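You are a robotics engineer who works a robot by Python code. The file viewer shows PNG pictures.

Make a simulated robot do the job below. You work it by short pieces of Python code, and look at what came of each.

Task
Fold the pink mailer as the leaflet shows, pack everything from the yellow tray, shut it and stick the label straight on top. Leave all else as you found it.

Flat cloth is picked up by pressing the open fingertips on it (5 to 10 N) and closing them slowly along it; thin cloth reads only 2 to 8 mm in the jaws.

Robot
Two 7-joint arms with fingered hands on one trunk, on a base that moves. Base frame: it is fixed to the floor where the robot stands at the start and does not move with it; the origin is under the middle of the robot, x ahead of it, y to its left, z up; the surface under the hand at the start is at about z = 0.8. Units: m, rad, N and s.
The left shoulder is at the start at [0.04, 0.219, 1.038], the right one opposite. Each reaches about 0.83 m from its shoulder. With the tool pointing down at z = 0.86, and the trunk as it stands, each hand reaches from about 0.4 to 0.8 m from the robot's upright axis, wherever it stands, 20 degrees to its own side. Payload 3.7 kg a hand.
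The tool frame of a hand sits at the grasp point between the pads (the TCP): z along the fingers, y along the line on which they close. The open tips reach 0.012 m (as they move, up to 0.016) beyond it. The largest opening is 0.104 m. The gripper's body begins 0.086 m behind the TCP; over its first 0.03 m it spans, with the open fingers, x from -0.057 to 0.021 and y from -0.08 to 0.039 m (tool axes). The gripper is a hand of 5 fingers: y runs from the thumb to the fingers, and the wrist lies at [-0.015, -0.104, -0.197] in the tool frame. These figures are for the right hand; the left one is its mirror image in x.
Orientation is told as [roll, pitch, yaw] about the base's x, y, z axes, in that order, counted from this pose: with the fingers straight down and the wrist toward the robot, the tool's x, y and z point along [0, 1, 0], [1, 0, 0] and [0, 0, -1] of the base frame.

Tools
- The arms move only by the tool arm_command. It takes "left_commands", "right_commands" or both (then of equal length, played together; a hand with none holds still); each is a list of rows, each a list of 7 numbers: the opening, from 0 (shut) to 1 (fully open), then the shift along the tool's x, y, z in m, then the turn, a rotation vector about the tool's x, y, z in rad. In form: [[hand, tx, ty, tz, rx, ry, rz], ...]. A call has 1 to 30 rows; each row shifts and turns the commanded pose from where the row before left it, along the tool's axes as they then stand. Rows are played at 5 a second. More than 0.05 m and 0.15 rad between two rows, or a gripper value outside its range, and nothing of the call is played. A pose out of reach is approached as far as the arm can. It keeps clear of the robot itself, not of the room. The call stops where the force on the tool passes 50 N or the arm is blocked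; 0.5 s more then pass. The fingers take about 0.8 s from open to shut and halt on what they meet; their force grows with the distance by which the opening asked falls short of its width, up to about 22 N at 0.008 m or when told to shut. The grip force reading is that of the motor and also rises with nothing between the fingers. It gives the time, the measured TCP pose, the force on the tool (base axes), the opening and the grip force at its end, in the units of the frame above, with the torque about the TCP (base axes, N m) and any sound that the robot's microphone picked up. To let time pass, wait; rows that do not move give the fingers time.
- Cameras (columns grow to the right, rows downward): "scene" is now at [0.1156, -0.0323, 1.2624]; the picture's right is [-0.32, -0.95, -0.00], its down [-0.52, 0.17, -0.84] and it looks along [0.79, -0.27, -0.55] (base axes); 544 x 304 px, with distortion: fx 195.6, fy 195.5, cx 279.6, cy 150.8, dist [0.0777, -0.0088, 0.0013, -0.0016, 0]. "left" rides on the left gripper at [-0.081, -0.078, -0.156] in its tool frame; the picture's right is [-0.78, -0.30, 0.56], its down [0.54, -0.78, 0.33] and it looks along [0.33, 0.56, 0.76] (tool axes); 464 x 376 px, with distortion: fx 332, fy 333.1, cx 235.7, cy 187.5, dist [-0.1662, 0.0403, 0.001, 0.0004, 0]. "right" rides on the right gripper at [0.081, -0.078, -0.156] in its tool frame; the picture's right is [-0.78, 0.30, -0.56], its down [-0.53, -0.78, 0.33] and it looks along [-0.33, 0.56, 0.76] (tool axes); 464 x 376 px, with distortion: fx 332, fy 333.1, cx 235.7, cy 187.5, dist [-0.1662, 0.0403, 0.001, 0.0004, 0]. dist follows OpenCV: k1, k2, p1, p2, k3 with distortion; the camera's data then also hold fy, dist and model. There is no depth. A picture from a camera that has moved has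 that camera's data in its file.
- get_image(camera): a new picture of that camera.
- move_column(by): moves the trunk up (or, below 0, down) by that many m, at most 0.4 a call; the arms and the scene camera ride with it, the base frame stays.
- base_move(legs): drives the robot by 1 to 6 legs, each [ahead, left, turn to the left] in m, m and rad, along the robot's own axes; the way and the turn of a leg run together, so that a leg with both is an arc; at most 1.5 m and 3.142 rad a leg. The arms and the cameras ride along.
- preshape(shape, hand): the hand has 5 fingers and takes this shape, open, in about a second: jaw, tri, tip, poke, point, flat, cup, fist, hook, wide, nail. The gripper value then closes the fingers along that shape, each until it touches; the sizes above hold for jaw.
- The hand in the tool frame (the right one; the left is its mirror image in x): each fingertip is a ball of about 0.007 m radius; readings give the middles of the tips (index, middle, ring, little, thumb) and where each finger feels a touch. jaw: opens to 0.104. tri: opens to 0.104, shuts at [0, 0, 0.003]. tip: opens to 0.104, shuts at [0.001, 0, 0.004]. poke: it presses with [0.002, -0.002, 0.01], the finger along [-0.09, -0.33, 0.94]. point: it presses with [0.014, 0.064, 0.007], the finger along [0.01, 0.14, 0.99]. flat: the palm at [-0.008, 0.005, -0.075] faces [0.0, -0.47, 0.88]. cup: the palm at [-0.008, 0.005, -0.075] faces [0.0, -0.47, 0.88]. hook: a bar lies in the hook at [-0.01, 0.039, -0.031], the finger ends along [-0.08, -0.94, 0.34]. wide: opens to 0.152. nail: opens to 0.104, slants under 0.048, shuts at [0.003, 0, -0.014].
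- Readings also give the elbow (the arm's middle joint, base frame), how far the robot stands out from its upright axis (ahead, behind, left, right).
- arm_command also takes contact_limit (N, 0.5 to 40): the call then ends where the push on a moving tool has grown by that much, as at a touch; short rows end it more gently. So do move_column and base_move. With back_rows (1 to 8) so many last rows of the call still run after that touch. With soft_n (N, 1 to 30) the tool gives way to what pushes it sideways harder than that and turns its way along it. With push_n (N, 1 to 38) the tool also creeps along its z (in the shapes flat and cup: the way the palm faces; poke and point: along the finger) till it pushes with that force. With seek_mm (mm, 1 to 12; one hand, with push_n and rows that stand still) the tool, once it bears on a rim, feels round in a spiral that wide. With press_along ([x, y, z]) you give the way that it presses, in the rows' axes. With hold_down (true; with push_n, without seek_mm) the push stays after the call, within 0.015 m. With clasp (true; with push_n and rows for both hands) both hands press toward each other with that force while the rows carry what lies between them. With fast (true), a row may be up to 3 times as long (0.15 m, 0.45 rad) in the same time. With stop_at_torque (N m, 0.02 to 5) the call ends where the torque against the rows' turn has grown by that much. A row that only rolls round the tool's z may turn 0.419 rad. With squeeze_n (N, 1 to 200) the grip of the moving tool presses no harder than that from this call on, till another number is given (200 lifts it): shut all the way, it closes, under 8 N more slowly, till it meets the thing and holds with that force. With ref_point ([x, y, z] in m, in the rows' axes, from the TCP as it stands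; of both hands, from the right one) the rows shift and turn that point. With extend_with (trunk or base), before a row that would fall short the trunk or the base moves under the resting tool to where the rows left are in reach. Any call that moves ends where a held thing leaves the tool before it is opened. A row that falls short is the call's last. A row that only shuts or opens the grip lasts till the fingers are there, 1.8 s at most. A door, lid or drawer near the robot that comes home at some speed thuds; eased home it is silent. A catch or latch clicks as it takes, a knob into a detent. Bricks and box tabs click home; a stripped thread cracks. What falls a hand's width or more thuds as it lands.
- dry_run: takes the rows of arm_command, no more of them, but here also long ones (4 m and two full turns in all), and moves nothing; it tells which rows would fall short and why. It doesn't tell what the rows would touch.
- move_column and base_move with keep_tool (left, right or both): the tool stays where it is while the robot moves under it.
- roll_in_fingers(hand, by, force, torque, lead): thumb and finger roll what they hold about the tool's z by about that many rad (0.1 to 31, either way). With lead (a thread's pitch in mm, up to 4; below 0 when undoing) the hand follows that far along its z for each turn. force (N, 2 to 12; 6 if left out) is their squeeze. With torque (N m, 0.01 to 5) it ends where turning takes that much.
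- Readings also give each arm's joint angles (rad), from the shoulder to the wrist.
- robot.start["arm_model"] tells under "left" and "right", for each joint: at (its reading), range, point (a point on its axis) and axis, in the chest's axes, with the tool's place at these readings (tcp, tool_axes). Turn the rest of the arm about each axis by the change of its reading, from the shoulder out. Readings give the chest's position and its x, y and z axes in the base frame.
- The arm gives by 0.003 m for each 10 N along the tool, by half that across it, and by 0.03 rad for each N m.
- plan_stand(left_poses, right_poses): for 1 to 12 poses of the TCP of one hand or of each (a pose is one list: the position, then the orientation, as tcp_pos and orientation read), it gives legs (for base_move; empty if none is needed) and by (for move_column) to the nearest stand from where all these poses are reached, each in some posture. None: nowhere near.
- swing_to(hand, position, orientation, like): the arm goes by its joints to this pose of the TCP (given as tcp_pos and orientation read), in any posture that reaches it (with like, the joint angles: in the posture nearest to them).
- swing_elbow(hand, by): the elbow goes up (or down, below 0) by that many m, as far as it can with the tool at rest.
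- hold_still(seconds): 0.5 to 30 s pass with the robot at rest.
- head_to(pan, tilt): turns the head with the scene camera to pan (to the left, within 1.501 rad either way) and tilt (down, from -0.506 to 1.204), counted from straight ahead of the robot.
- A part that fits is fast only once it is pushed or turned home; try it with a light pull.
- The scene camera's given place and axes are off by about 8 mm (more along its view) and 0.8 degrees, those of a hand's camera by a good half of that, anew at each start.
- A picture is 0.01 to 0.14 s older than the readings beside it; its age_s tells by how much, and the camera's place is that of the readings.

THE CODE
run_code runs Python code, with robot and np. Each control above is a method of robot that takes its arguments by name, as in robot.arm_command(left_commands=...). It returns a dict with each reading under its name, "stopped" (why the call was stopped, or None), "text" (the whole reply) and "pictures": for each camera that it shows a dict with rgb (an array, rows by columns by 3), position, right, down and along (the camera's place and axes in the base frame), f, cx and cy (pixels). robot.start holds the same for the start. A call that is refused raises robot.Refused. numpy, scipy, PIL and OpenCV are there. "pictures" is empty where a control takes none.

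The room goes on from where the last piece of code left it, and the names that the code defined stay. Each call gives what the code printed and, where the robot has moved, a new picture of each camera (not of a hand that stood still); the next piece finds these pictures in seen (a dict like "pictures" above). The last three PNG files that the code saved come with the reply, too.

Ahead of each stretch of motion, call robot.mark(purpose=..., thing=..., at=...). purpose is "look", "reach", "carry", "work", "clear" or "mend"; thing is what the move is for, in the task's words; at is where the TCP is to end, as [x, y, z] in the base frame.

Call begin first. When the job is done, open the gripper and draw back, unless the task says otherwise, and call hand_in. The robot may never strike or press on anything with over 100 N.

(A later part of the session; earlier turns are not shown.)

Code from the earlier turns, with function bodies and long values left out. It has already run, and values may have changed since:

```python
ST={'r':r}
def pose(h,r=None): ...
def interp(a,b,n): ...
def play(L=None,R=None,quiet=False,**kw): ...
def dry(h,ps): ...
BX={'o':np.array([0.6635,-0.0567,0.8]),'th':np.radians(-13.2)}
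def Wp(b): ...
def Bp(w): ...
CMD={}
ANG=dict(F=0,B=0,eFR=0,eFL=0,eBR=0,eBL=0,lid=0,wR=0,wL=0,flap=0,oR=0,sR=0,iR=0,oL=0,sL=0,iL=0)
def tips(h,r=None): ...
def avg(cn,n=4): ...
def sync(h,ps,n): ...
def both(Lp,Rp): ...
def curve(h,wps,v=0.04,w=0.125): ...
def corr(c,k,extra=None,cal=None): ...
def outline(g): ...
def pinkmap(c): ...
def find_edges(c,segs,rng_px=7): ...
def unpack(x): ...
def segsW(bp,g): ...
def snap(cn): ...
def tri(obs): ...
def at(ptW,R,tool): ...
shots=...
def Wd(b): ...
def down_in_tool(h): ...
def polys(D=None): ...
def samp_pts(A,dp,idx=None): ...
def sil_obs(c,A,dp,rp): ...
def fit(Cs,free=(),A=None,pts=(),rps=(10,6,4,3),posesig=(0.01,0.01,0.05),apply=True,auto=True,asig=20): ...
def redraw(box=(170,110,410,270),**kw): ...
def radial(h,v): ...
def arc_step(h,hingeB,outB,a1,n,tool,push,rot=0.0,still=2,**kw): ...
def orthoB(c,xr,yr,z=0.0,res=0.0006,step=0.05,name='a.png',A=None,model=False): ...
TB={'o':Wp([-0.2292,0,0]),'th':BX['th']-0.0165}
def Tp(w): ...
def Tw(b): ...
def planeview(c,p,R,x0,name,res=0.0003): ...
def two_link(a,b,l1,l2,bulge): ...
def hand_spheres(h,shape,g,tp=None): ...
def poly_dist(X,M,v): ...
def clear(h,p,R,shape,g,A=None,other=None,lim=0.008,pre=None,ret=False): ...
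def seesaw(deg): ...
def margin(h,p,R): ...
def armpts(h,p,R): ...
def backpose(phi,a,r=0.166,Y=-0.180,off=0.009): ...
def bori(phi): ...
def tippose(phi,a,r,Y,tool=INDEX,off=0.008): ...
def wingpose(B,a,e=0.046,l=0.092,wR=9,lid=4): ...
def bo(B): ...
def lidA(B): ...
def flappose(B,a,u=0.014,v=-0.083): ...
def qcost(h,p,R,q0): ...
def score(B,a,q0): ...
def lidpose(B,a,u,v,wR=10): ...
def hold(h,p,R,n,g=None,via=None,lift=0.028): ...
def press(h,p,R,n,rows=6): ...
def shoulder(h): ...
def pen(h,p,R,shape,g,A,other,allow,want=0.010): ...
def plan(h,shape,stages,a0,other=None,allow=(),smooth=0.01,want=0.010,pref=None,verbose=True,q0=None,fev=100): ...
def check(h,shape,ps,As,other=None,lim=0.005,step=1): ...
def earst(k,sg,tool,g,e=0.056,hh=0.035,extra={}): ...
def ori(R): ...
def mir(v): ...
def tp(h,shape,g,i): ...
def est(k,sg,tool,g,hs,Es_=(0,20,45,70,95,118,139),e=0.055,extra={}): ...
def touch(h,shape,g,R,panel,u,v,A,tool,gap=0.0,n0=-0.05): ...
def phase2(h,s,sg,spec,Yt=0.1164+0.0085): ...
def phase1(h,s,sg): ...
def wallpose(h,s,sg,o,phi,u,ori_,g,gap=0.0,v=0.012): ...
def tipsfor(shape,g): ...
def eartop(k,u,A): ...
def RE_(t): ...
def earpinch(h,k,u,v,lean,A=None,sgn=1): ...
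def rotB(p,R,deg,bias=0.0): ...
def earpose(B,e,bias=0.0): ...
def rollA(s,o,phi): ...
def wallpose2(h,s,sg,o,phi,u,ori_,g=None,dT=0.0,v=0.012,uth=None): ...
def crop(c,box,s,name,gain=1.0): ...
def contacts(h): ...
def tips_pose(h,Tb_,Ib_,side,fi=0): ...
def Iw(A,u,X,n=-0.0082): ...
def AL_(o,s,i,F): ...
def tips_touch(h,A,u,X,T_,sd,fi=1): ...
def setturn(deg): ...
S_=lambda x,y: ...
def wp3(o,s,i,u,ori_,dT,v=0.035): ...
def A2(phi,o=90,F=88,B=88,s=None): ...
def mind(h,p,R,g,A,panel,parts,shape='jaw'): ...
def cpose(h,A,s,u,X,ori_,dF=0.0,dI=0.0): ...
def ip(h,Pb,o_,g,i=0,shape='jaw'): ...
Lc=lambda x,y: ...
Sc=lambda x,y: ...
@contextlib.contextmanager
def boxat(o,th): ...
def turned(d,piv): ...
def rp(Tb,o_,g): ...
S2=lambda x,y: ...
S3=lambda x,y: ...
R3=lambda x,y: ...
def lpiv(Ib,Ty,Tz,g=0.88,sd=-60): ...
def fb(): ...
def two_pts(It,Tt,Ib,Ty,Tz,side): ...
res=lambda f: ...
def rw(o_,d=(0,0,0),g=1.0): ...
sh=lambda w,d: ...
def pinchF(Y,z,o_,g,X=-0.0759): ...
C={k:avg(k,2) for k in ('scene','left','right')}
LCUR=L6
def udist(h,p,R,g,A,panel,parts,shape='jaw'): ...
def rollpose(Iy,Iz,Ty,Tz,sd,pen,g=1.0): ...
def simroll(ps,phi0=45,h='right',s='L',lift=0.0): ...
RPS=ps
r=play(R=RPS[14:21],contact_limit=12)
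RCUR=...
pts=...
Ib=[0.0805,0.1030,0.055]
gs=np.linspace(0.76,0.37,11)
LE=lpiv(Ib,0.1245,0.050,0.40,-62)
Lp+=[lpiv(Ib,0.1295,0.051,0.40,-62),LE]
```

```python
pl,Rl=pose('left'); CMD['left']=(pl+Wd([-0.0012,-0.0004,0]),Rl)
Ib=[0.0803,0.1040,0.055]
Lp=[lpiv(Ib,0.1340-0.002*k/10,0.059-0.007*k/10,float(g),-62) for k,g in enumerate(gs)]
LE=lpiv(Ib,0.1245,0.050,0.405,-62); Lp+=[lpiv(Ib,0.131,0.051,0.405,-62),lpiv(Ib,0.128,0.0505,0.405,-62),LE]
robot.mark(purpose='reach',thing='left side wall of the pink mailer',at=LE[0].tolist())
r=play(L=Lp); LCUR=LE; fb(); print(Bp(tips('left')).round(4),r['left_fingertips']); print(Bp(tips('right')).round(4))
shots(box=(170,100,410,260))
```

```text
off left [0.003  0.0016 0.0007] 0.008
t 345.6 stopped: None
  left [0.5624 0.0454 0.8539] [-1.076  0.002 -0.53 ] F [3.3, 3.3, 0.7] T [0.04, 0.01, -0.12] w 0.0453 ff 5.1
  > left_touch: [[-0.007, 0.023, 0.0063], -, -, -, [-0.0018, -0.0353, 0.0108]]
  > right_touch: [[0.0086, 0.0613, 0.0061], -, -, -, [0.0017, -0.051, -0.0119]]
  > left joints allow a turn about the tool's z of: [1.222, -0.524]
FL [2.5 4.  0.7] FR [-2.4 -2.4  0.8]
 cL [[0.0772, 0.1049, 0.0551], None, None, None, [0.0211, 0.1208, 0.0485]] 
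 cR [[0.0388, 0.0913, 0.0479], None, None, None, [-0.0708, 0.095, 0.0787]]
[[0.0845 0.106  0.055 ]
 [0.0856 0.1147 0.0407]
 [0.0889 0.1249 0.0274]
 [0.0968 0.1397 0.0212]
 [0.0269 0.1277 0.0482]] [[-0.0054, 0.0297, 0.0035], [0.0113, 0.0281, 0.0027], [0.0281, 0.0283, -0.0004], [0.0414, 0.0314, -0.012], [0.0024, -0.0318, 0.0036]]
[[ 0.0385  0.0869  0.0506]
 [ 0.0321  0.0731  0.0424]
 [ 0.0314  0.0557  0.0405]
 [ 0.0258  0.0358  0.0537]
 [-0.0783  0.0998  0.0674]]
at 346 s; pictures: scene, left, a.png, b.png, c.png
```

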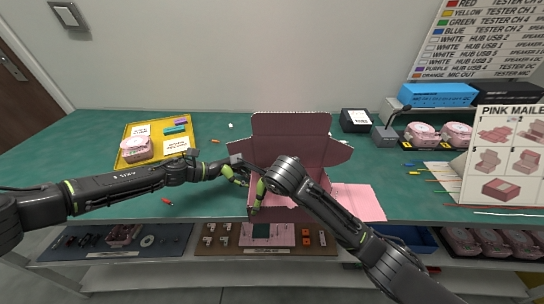

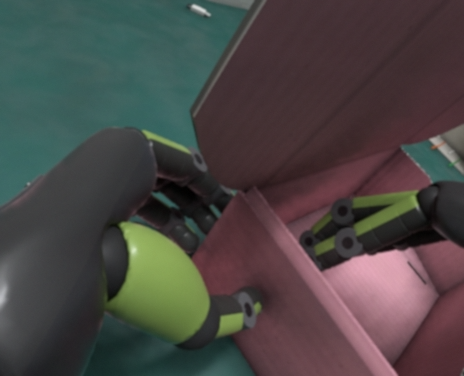

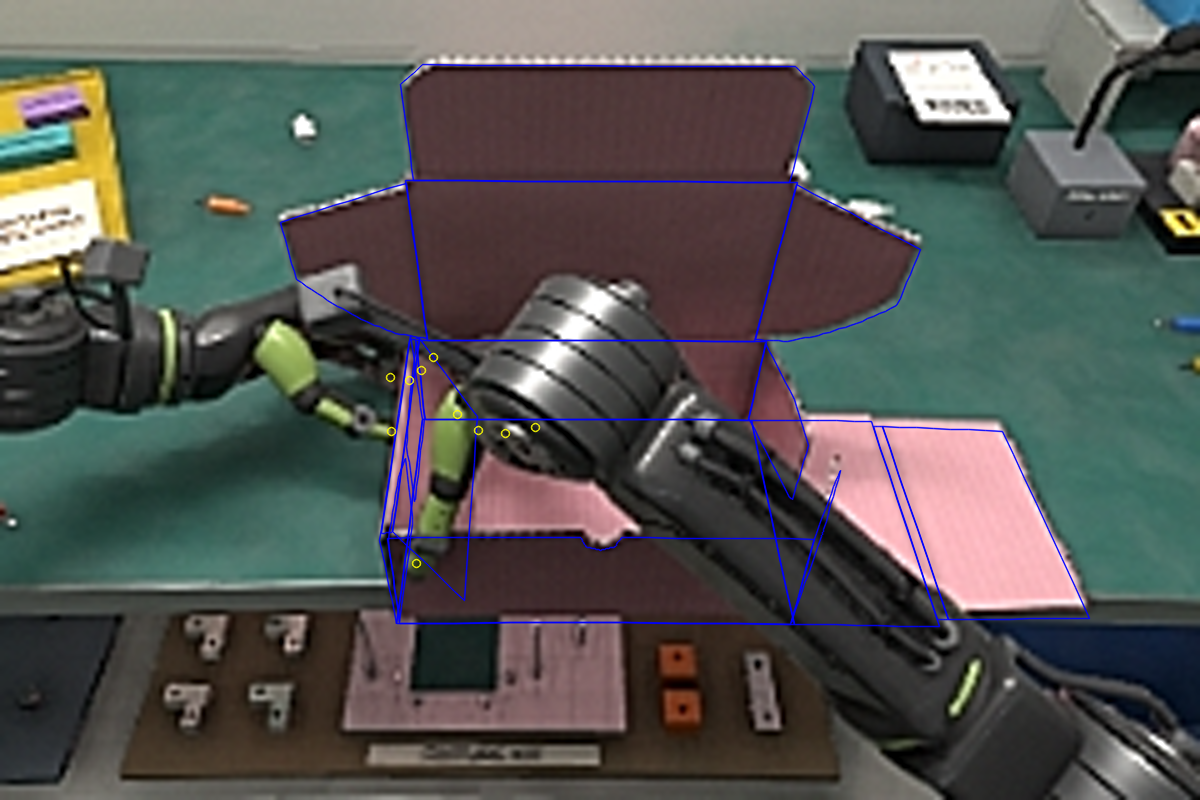

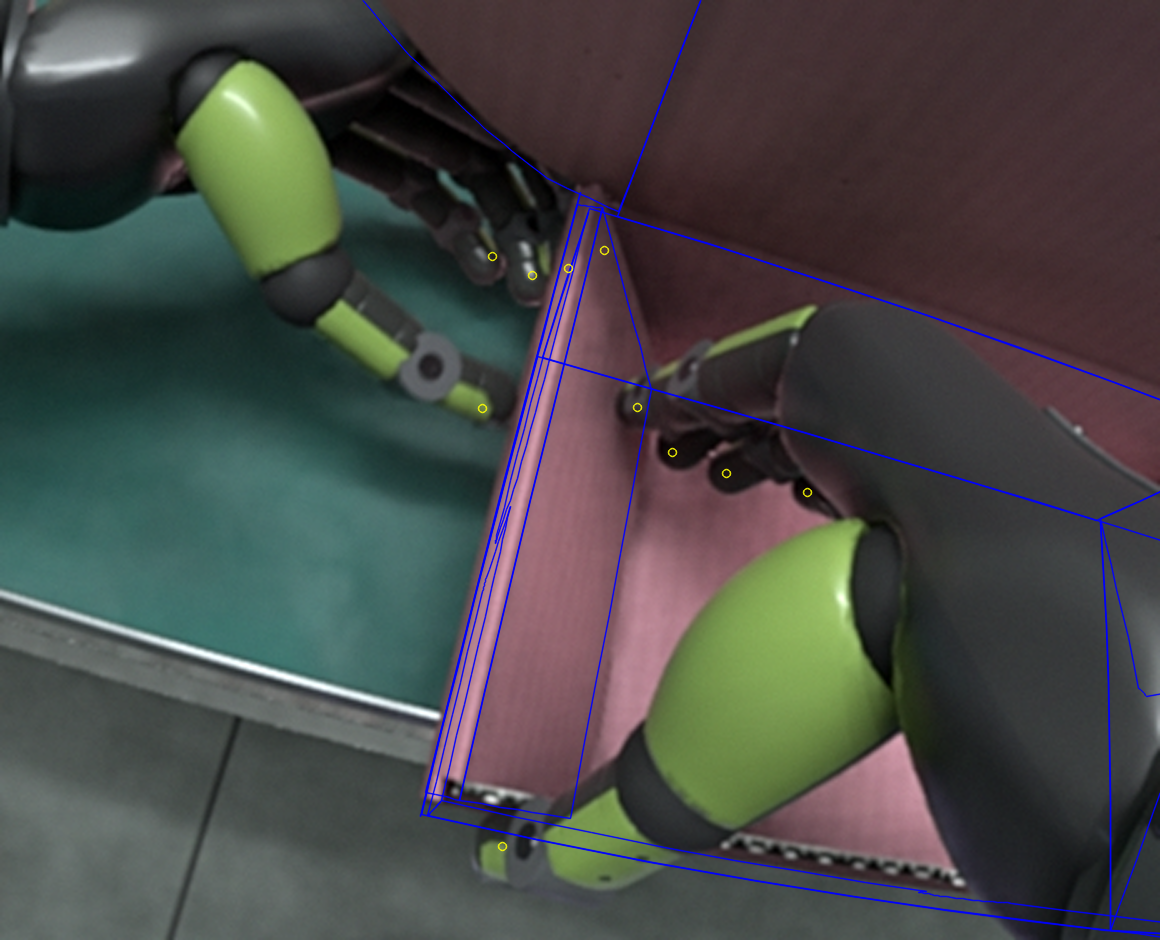

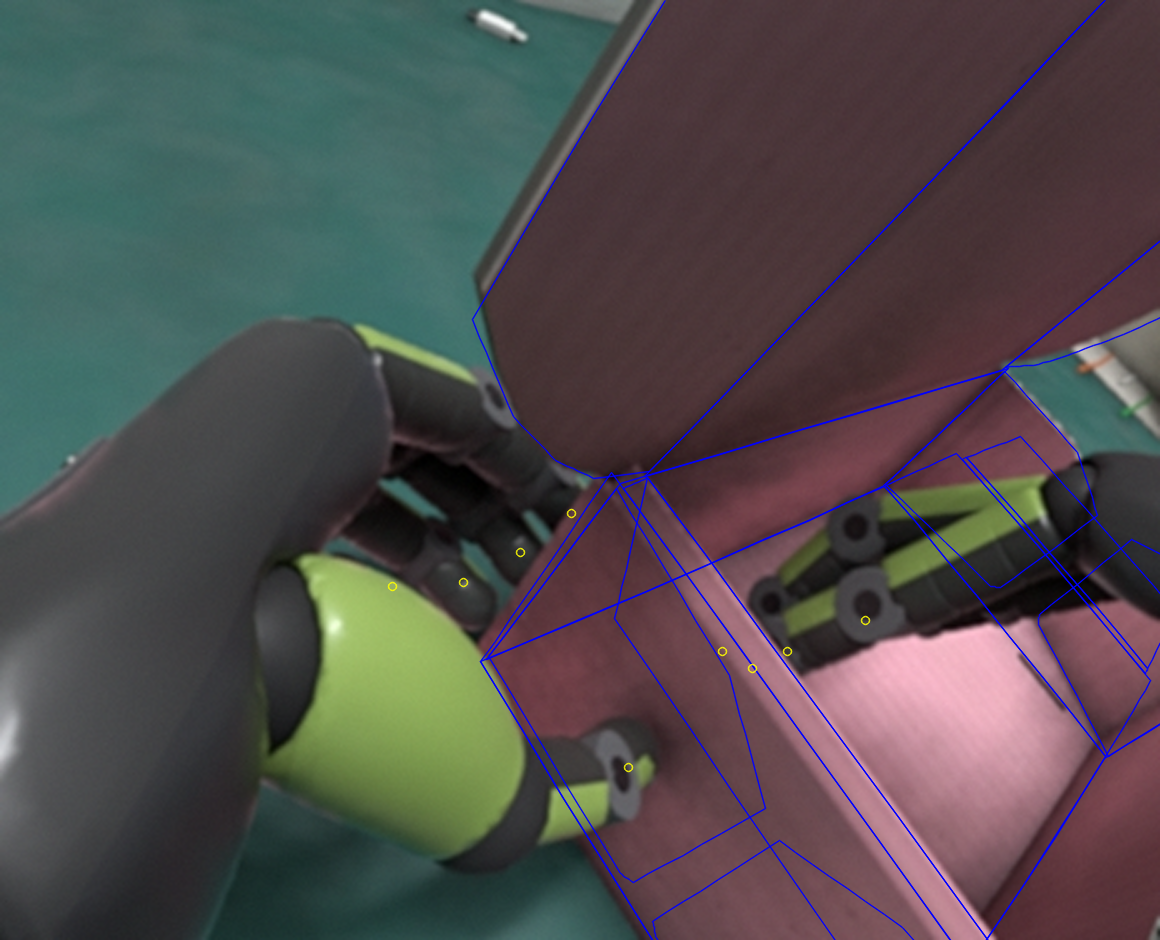

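```python
pen1=udist('right',RCUR[0],RCUR[1],1.0,{},'F',('thumb3','thumb2')); print(pen1)
RW2=[rollpose(*q,pen1-0.0005) for q in((0.098,0.044,0.098,0.066,24),(0.106,0.040,0.097,0.066,27),(0.113,0.038,0.097,0.066,29))]
for w,phi in zip(RW2,(170,180,180)): print(ori(w[1]).round(0),Bp(w[0]+w[1]@tp('right','jaw',1,4)).round(3),Bp(w[0]+w[1]@tp('right','jaw',1,0)).round(3),clear('right',w[0],w[1],'jaw',1.0,A={'sL':phi/2,'iL':phi/2},lim=0.004))
CMD['right']=RCUR[:2]; ps=curve('right',RW2,v=0.003,w=0.05)
robot.mark(purpose='work',thing='left inner wall of the pink mailer: press it home',at=RW2[-1][0].tolist())
r=play(R=ps,contact_limit=12); fb(); print(Bp(tips('left')).round(4)); print(Bp(tips('right')).round(4))
if not r['stopped']: RCUR=RW2[-1]
ANG.update(sL=88,iL=88)
shots(box=(170,100,410,260))
```

```text
-0.004572734145027313
[ -3. -11.  24.] [-0.083  0.098  0.066] [0.034 0.098 0.044] thumb2/F- -4, index3/iL- -3, thumb3/F- -2
[  2. -14.  27.] [-0.085  0.097  0.066] [0.031 0.106 0.04 ] index3/iL- -3, thumb2/F- -3, thumb3/F- -2, index3/eBL+ 1, index2/iL- 3, index3/oL+ 3
[  5. -15.  29.] [-0.087  0.097  0.066] [0.028 0.113 0.038] index3/iL+ -7, index3/iL- -6, index3/eBL+ -6, index3/oL+ -4, index2/iL- -3, thumb2/F- -3, thumb3/F- -1, index2/eBL+ 0, index2/oL+ 3
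  off right [ 0.0016 -0.0051  0.0028] 0.041
t 348.2 stopped: None
  right [0.4758 0.0411 0.8577] [ 0.504  0.237 -0.177] F [-3.0, -9.8, 5.5] T [-0.22, -0.36, -0.67] w 0.0925 ff 0.0
  > left_touch: [[-0.0069, 0.0222, 0.0061], -, -, -, [0.0001, -0.034, 0.011]]
  > right_touch: [[0.0073, 0.0654, 0.0052], -, -, -, [0.0006, -0.0505, -0.0151]]
  > right joints allow a turn about the tool's z of: [2.269, -3.491]
FL [1.  6.9 1.2] FR [ -0.7 -10.2   5.5]
 cL [[0.0762, 0.1039, 0.0544], None, None, None, [0.0222, 0.1198, 0.0459]] 
 cR [[0.0373, 0.1085, 0.0394], None, None, None, [-0.071, 0.0873, 0.0808]]
[[0.0831 0.1053 0.0552]
 [0.0844 0.1136 0.0399]
 [0.086  0.1233 0.0272]
 [0.0939 0.1399 0.02  ]
 [0.0275 0.1267 0.0477]]
[[ 0.0339  0.1044  0.042 ]
 [ 0.029   0.0918  0.0325]
 [ 0.0311  0.075   0.0279]
 [ 0.0301  0.0527  0.0383]
 [-0.0795  0.0942  0.068 ]]
at 349 s; pictures: scene, right, left, a.png, b.png, c.png
```

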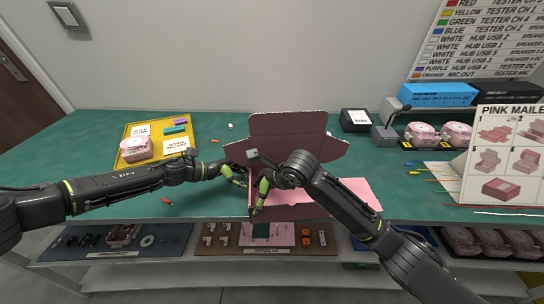

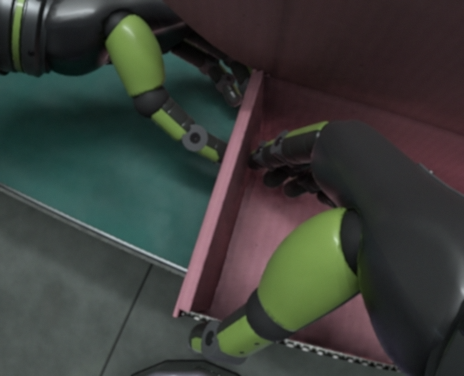

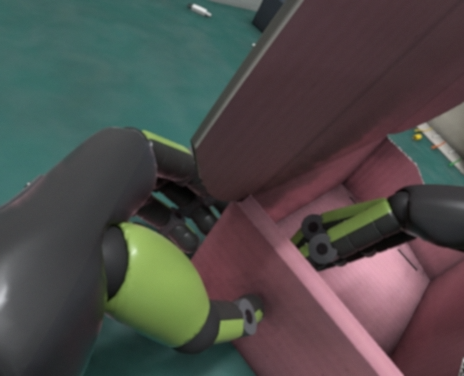

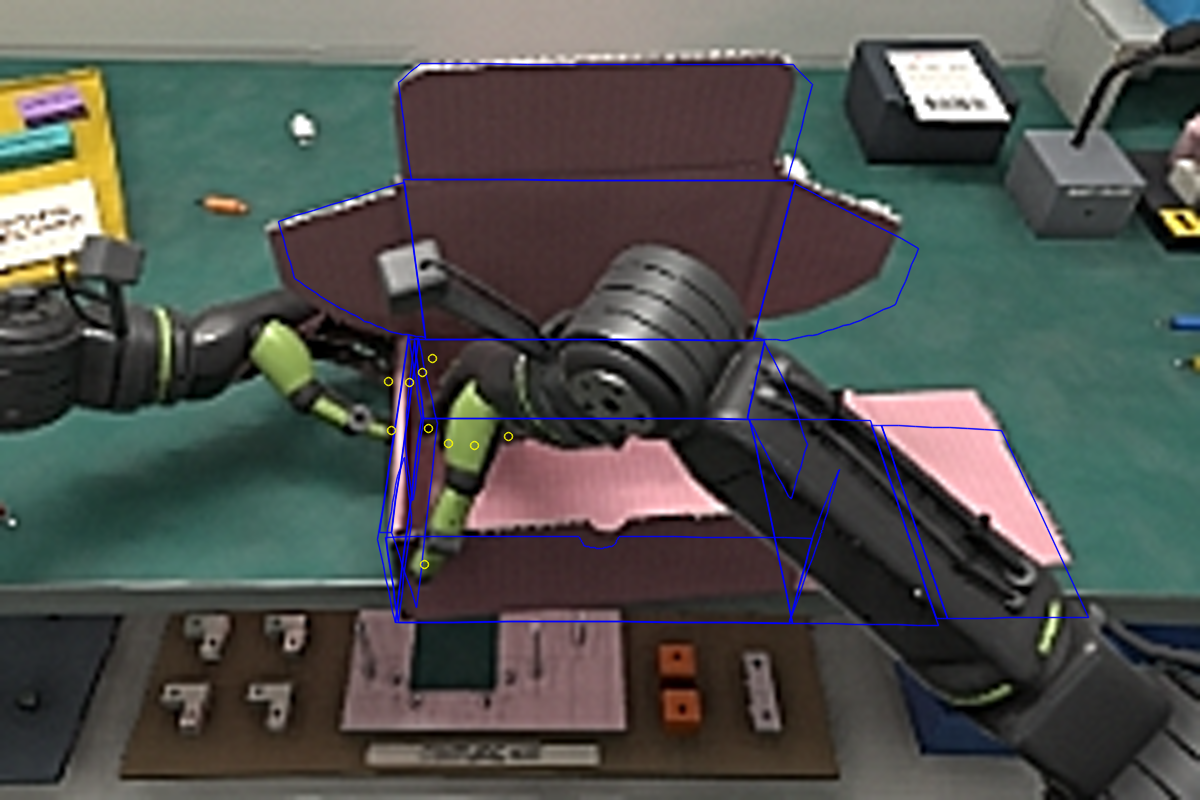

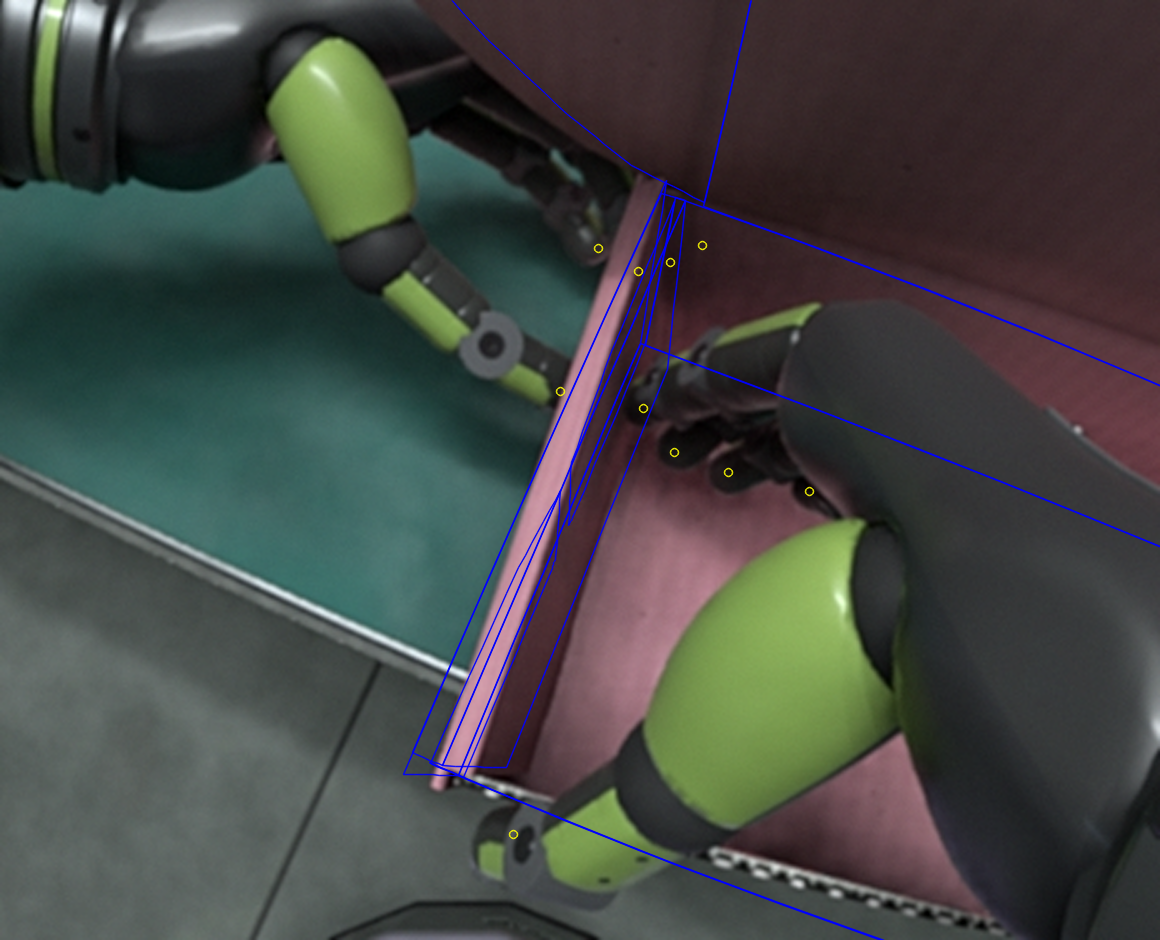

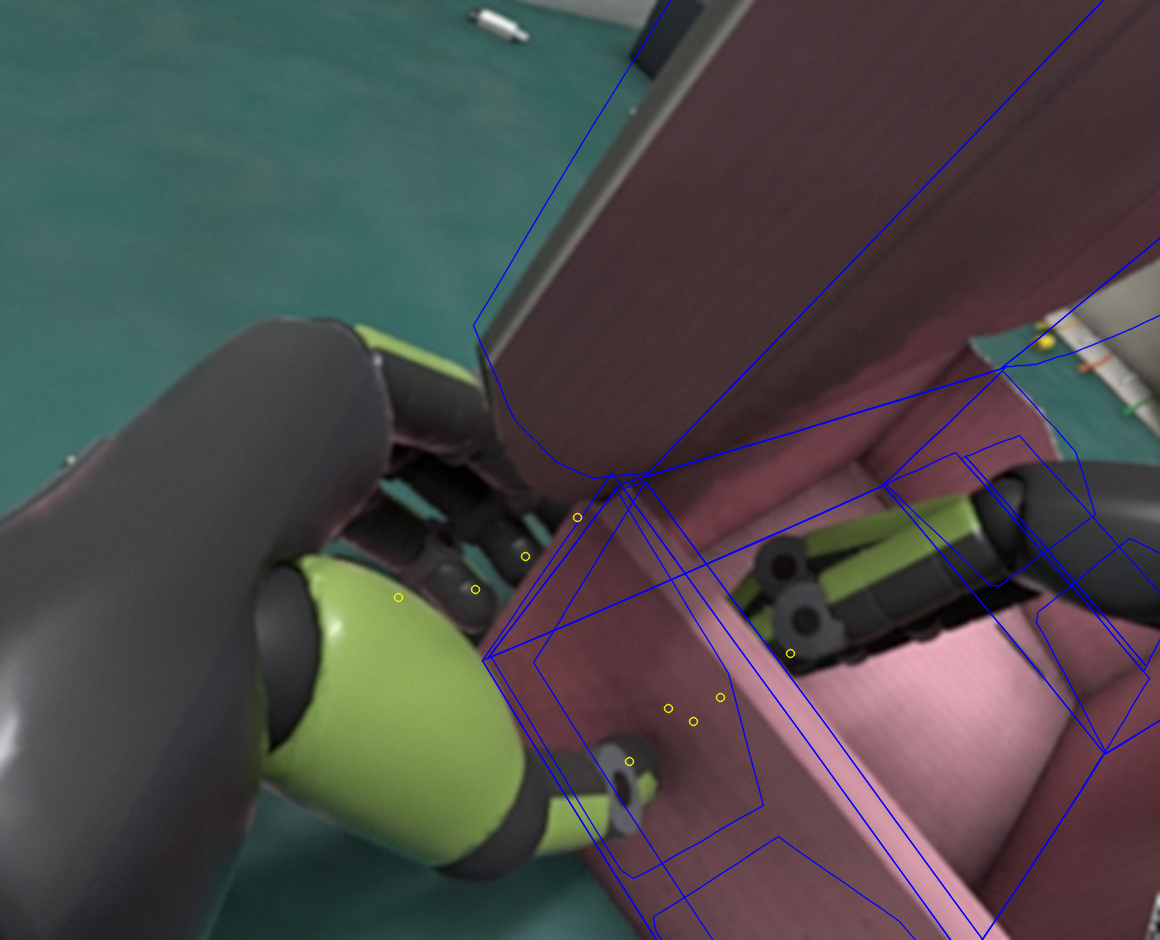

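```python
R1=sh(RCUR,(-0.005,0.004,0.002)); R2=sh(RCUR,(-0.007,0.011,0.002))
CMD['right']=RCUR[:2]
r=play(R=interp(RCUR,R1,2)+interp(R1,R2,4),contact_limit=16); fb(); print(Bp(tips('left')).round(4)); print(Bp(tips('right')).round(4))
if not r['stopped']: RCUR=R2
shots(box=(170,100,410,260))
```

```text
off right [ 0.0018 -0.0091  0.0003] 0.048
t 352.6 stopped: None
  right [0.4717 0.0494 0.8572] [ 0.493  0.252 -0.189] F [-3.3, -17.0, 2.1] T [-0.24, -0.16, -0.87] w 0.0904 ff 0.0
  > left_touch: [-, -, -, -, [0.0006, -0.0367, 0.0112]]
  > right_touch: [[0.0079, 0.0586, 0.0095], -, -, -, [0.002, -0.0506, -0.0155]]
  > right joints allow a turn about the tool's z of: [2.094, -3.665]
FL [-3.  14.8  1.5] FR [  0.6 -17.3   2.1]
 cL [None, None, None, None, [0.0181, 0.127, 0.0467]] 
 cR [[0.0237, 0.1172, 0.0362], None, None, None, [-0.0765, 0.0962, 0.082]]
[[0.0811 0.1101 0.0563]
 [0.083  0.1175 0.0413]
 [0.0875 0.1287 0.0275]
 [0.0939 0.1445 0.0207]
 [0.0233 0.1343 0.0489]]
[[ 0.0204  0.1113  0.0401]
 [ 0.0228  0.0981  0.0312]
 [ 0.0246  0.0813  0.0268]
 [ 0.0235  0.0591  0.0375]
 [-0.0863  0.1019  0.0695]]
at 353 s; pictures: scene, right, left, a.png, b.png, c.png
```

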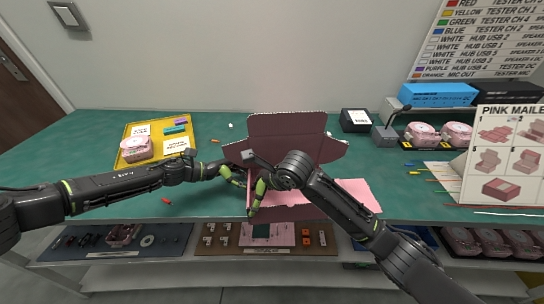

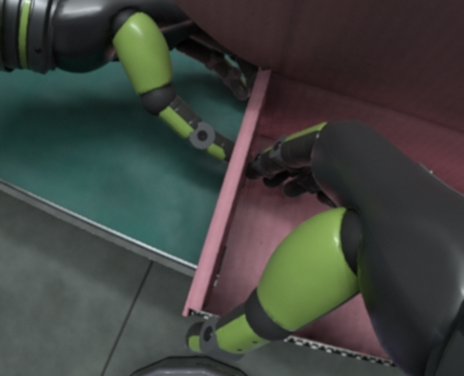

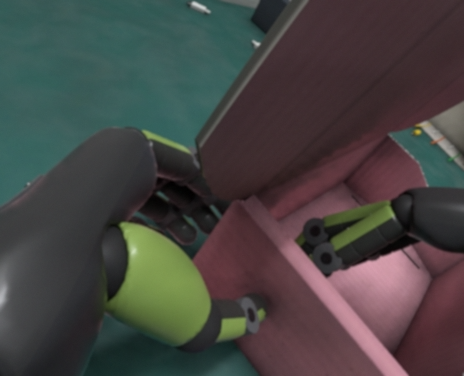

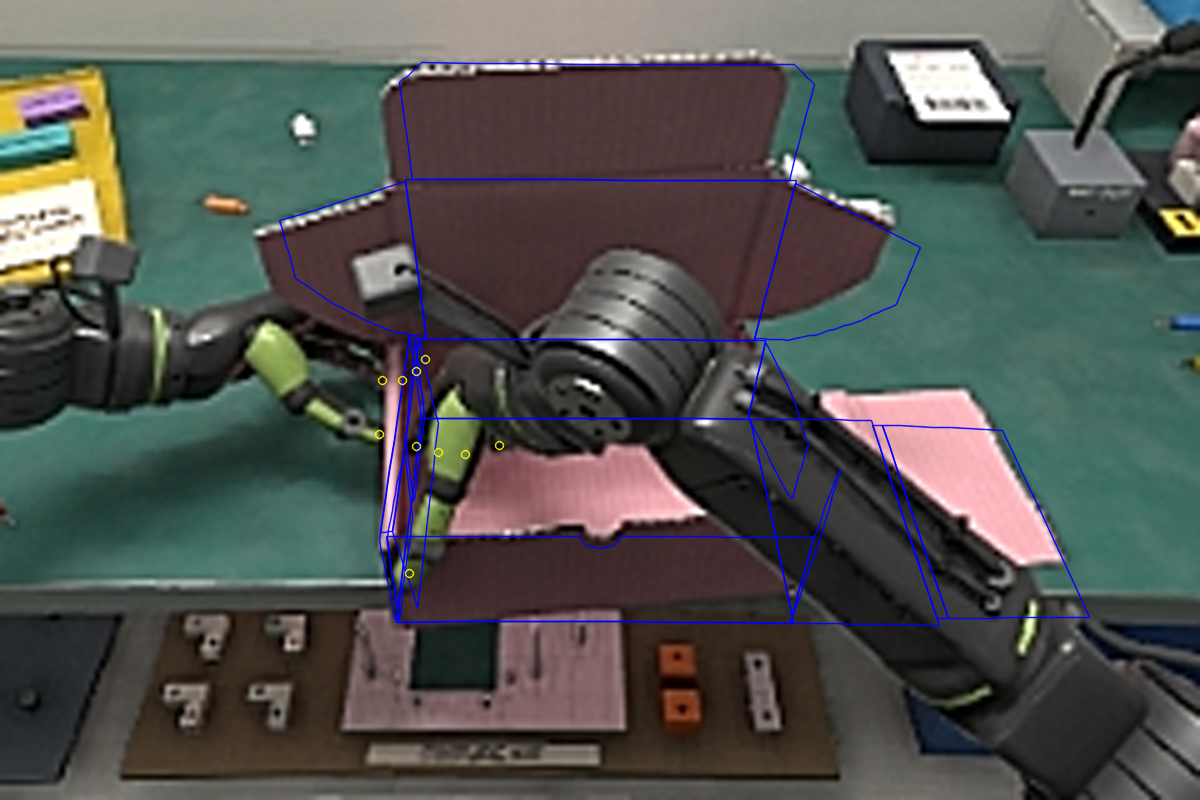

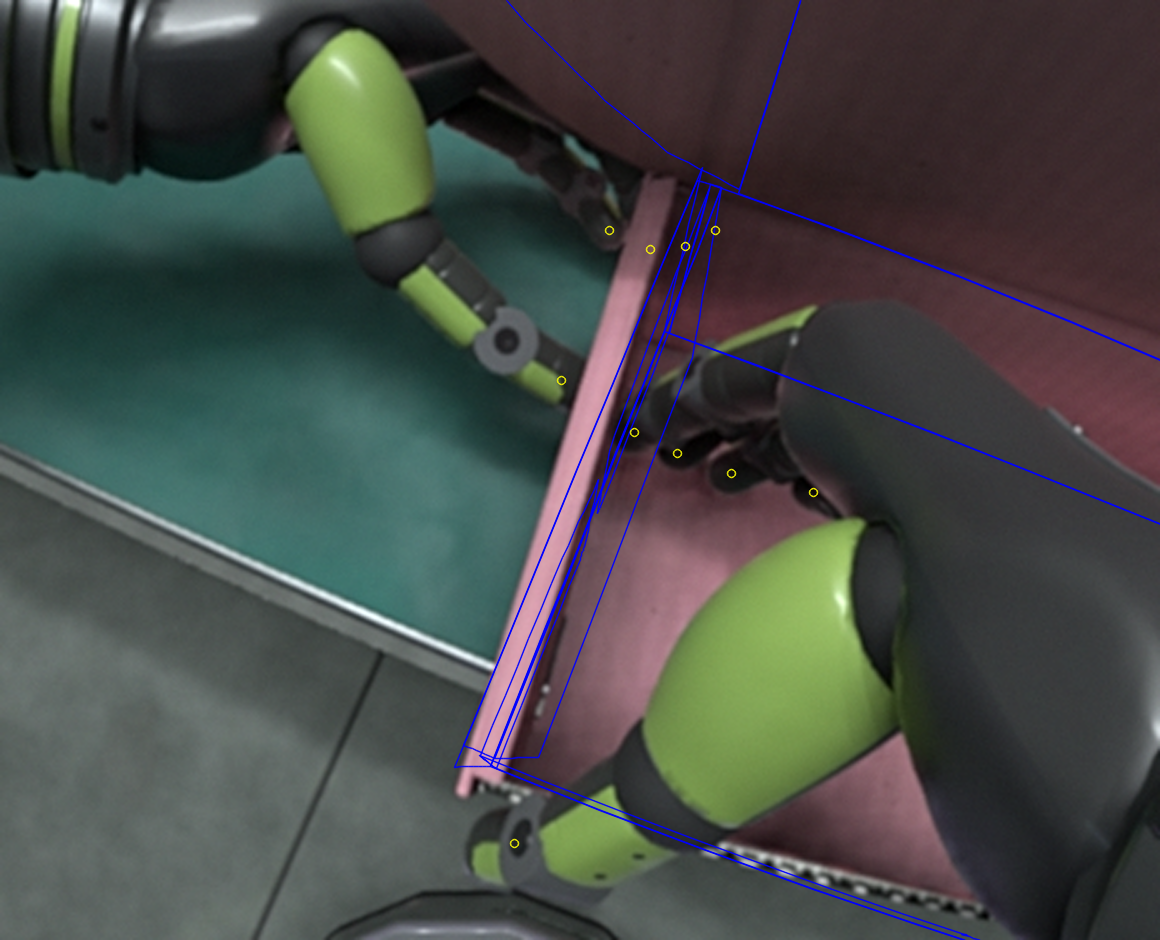

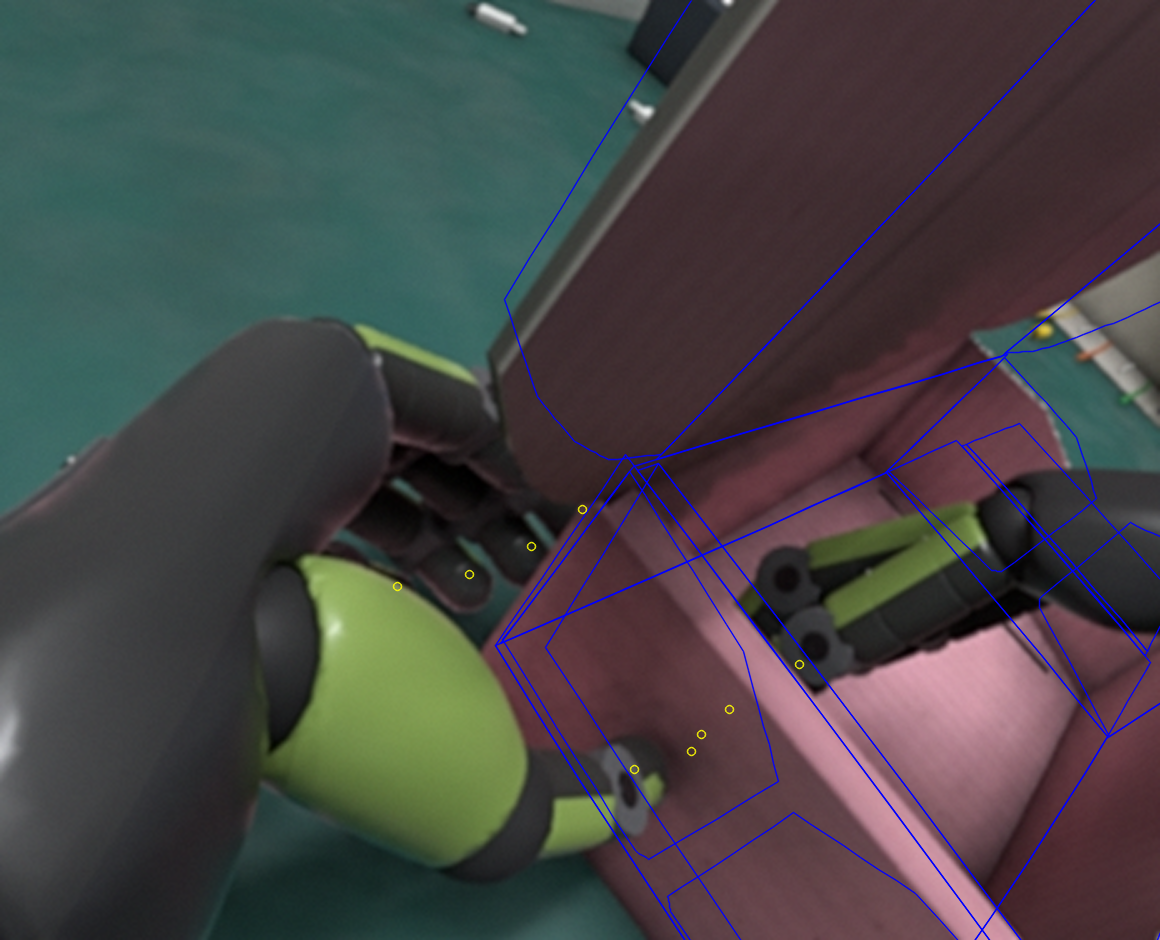

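```python
print(ST['r']['text'][-600:]); c=avg('right',8)
crop(c,(170,200,260,330),10,'b.png',2.2); crop(c,(215,60,305,190),10,'a.png',2.4)
```

```text
], [-0.0429, 0.0559, -0.0185], [0.0005, -0.0567, 0.0002]]
right_touch: [[0.0079, 0.0586, 0.0095], -, -, -, [0.002, -0.0506, -0.0155]]
right_joint angles: [0.74, 0.176, -0.86, 1.864, 0.59, -1.574, 1.26]
right_elbow: [0.2247, -0.2389, 0.9004]
right joints allow a turn about the tool's z of: [2.094, -3.665]
trunk travel left (down, up): [-0.362, 0.11]
robot x, y, heading: [0.0265, 0.0752, -0.227]
stands out: [0.599, 0.367, 0.513, 0.326]
chest position: [0.0297, 0.0778, 1.1249]
chest axes: [[0.9738, -0.2273, -0.0016], [0.2273, 0.9738, -0.001], [0.0018, 0.0006, 1.0]]
head pan, tilt: [-0.002, 0.721]
at 356 s; pictures: b.png, a.png
```

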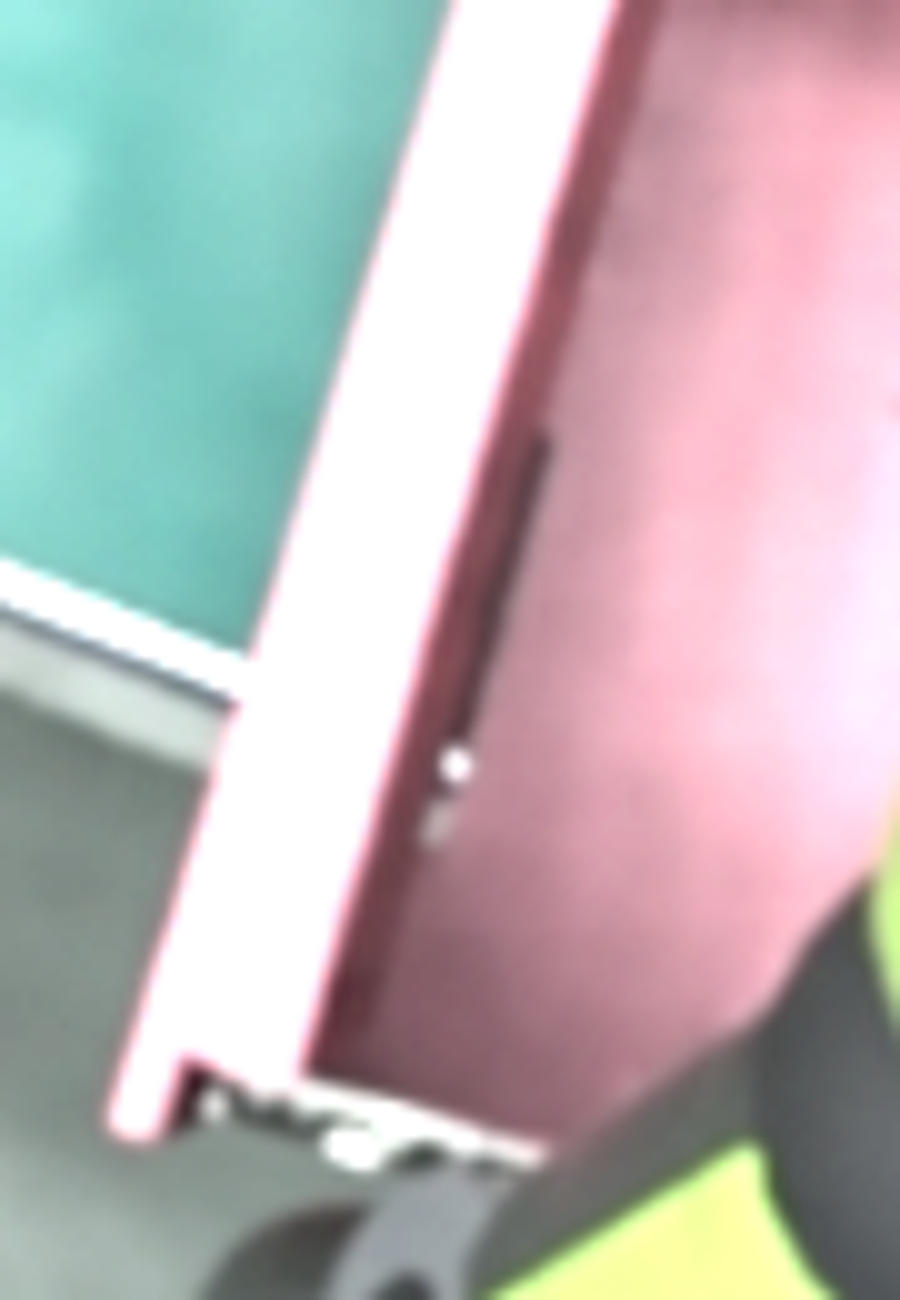

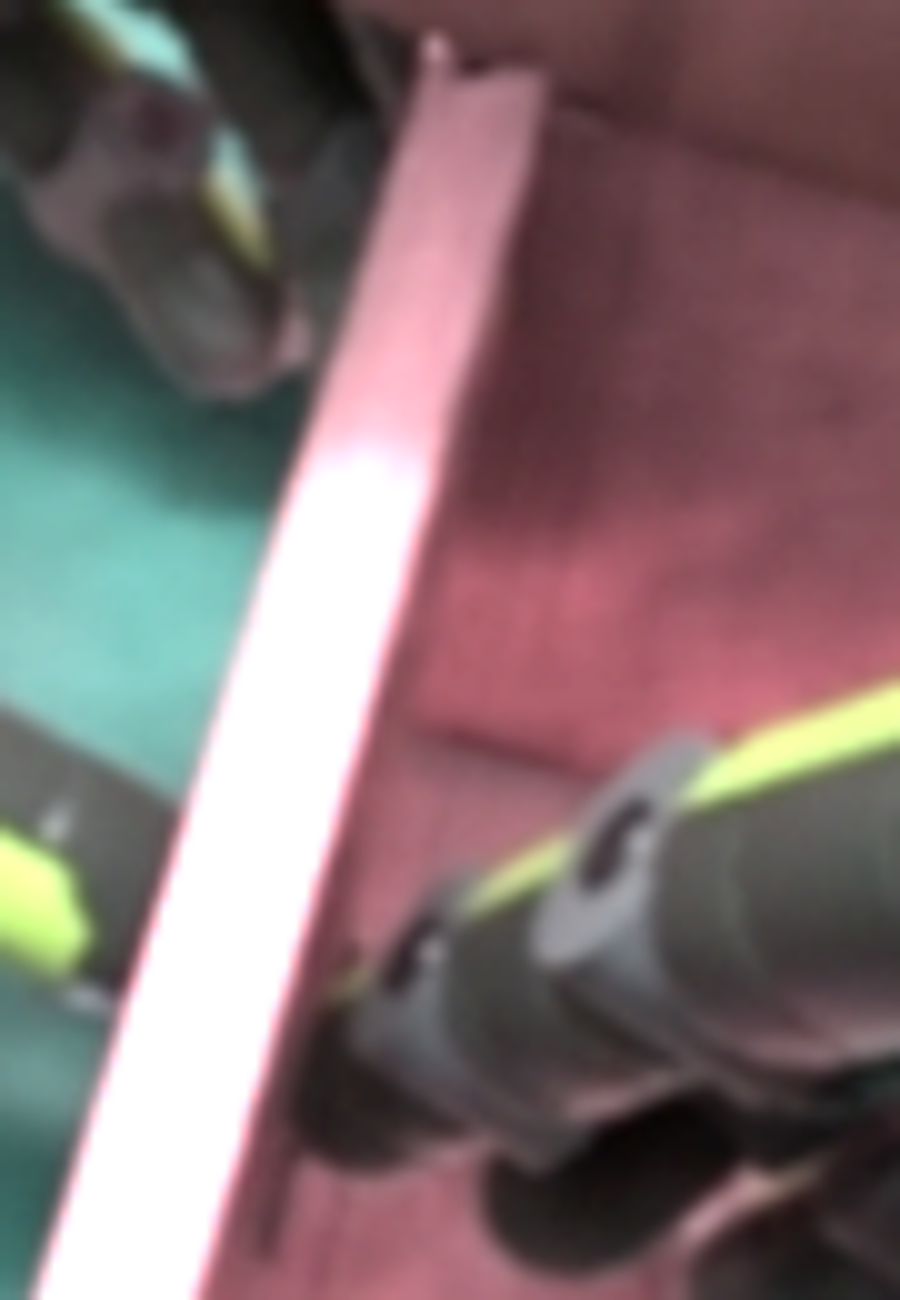

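```python
R3=sh(RCUR,(0.0,-0.004,-0.005)); R4=sh(RCUR,(0.001,-0.011,-0.007))
CMD['right']=RCUR[:2]
r=play(R=interp(RCUR,R3,3)+interp(R3,R4,3)); fb(); print(Bp(tips('left')).round(4)); print(Bp(tips('right')).round(4))
if not r['stopped']: RCUR=R4
c=avg('right',6); crop(c,(150,50,330,340),4,'b.png',1.6)
```

```text
off right [ 0.0032 -0.008   0.0037] 0.047
t 359.8 stopped: None
  right [0.4715 0.0396 0.8536] [ 0.499  0.247 -0.187] F [0.7, -11.7, 4.8] T [-0.23, -0.15, -0.82] w 0.0898 ff 0.1
  > left_touch: [[-0.0067, 0.0232, 0.0057], -, -, -, [-0.0039, -0.0327, 0.011]]
  > right_touch: [[0.0128, 0.0586, 0.0084], -, -, -, [0.0013, -0.0492, -0.0211]]
  > right joints allow a turn about the tool's z of: [2.094, -3.665]
FL [-3.3 13.5 -2.6] FR [  3.3 -11.2   4.8]
 cL [[0.075, 0.1084, 0.0519], None, None, None, [0.0208, 0.1226, 0.047]] 
 cR [[0.0265, 0.1116, 0.0361], None, None, None, [-0.072, 0.0832, 0.0823]]
[[0.0805 0.1086 0.0526]
 [0.0825 0.116  0.0377]
 [0.087  0.1272 0.0238]
 [0.0935 0.143  0.017 ]
 [0.0273 0.1295 0.0476]]
[[ 0.0222  0.106   0.0395]
 [ 0.0249  0.0887  0.0279]
 [ 0.0267  0.0719  0.0234]
 [ 0.0257  0.0497  0.0339]
 [-0.084   0.0934  0.0648]]
at 360 s; pictures: scene, right, b.png
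```

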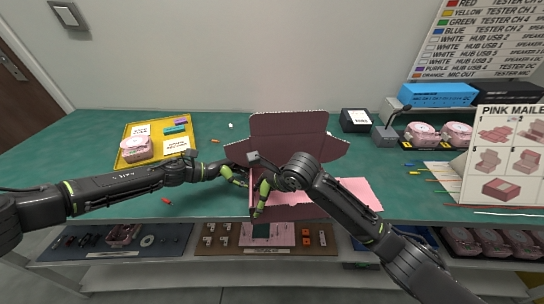

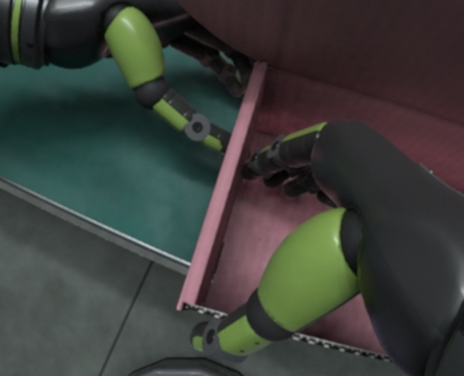

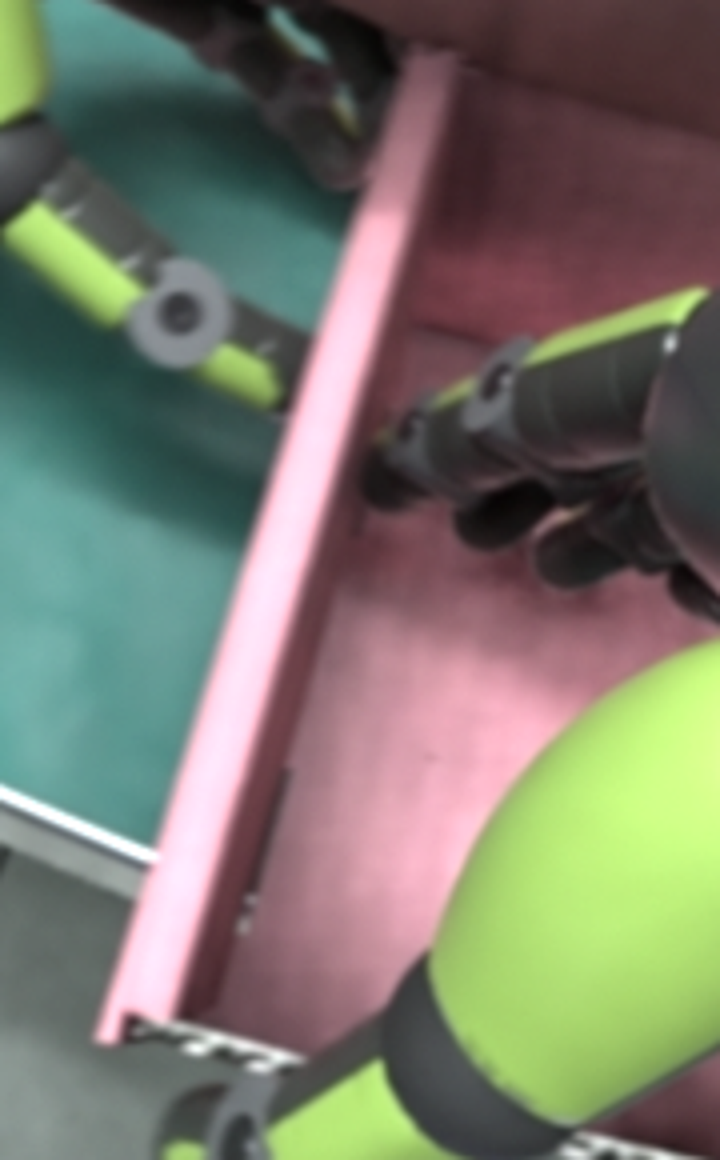

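```python
import inspect
C=shots()
print(BX, ANG)
```

```text
{'o': array([ 0.4788, -0.0586,  0.8019]), 'th': np.float64(-0.22847133923952204)} {'F': np.float64(92.61644551124814), 'B': np.float64(91.03649430726229), 'eFR': np.float64(62.12783280982826), 'eFL': 90, 'eBR': 76, 'eBL': 90, 'lid': np.float64(5.229238675611253), 'wR': np.float64(14.95116249097281), 'wL': 0, 'flap': 0, 'oR': 0, 'sR': 0, 'iR': 0, 'oL': np.float64(89.02779705913382), 'sL': 88, 'iL': 88}
at 363 s; pictures: a.png, b.png, c.png
```

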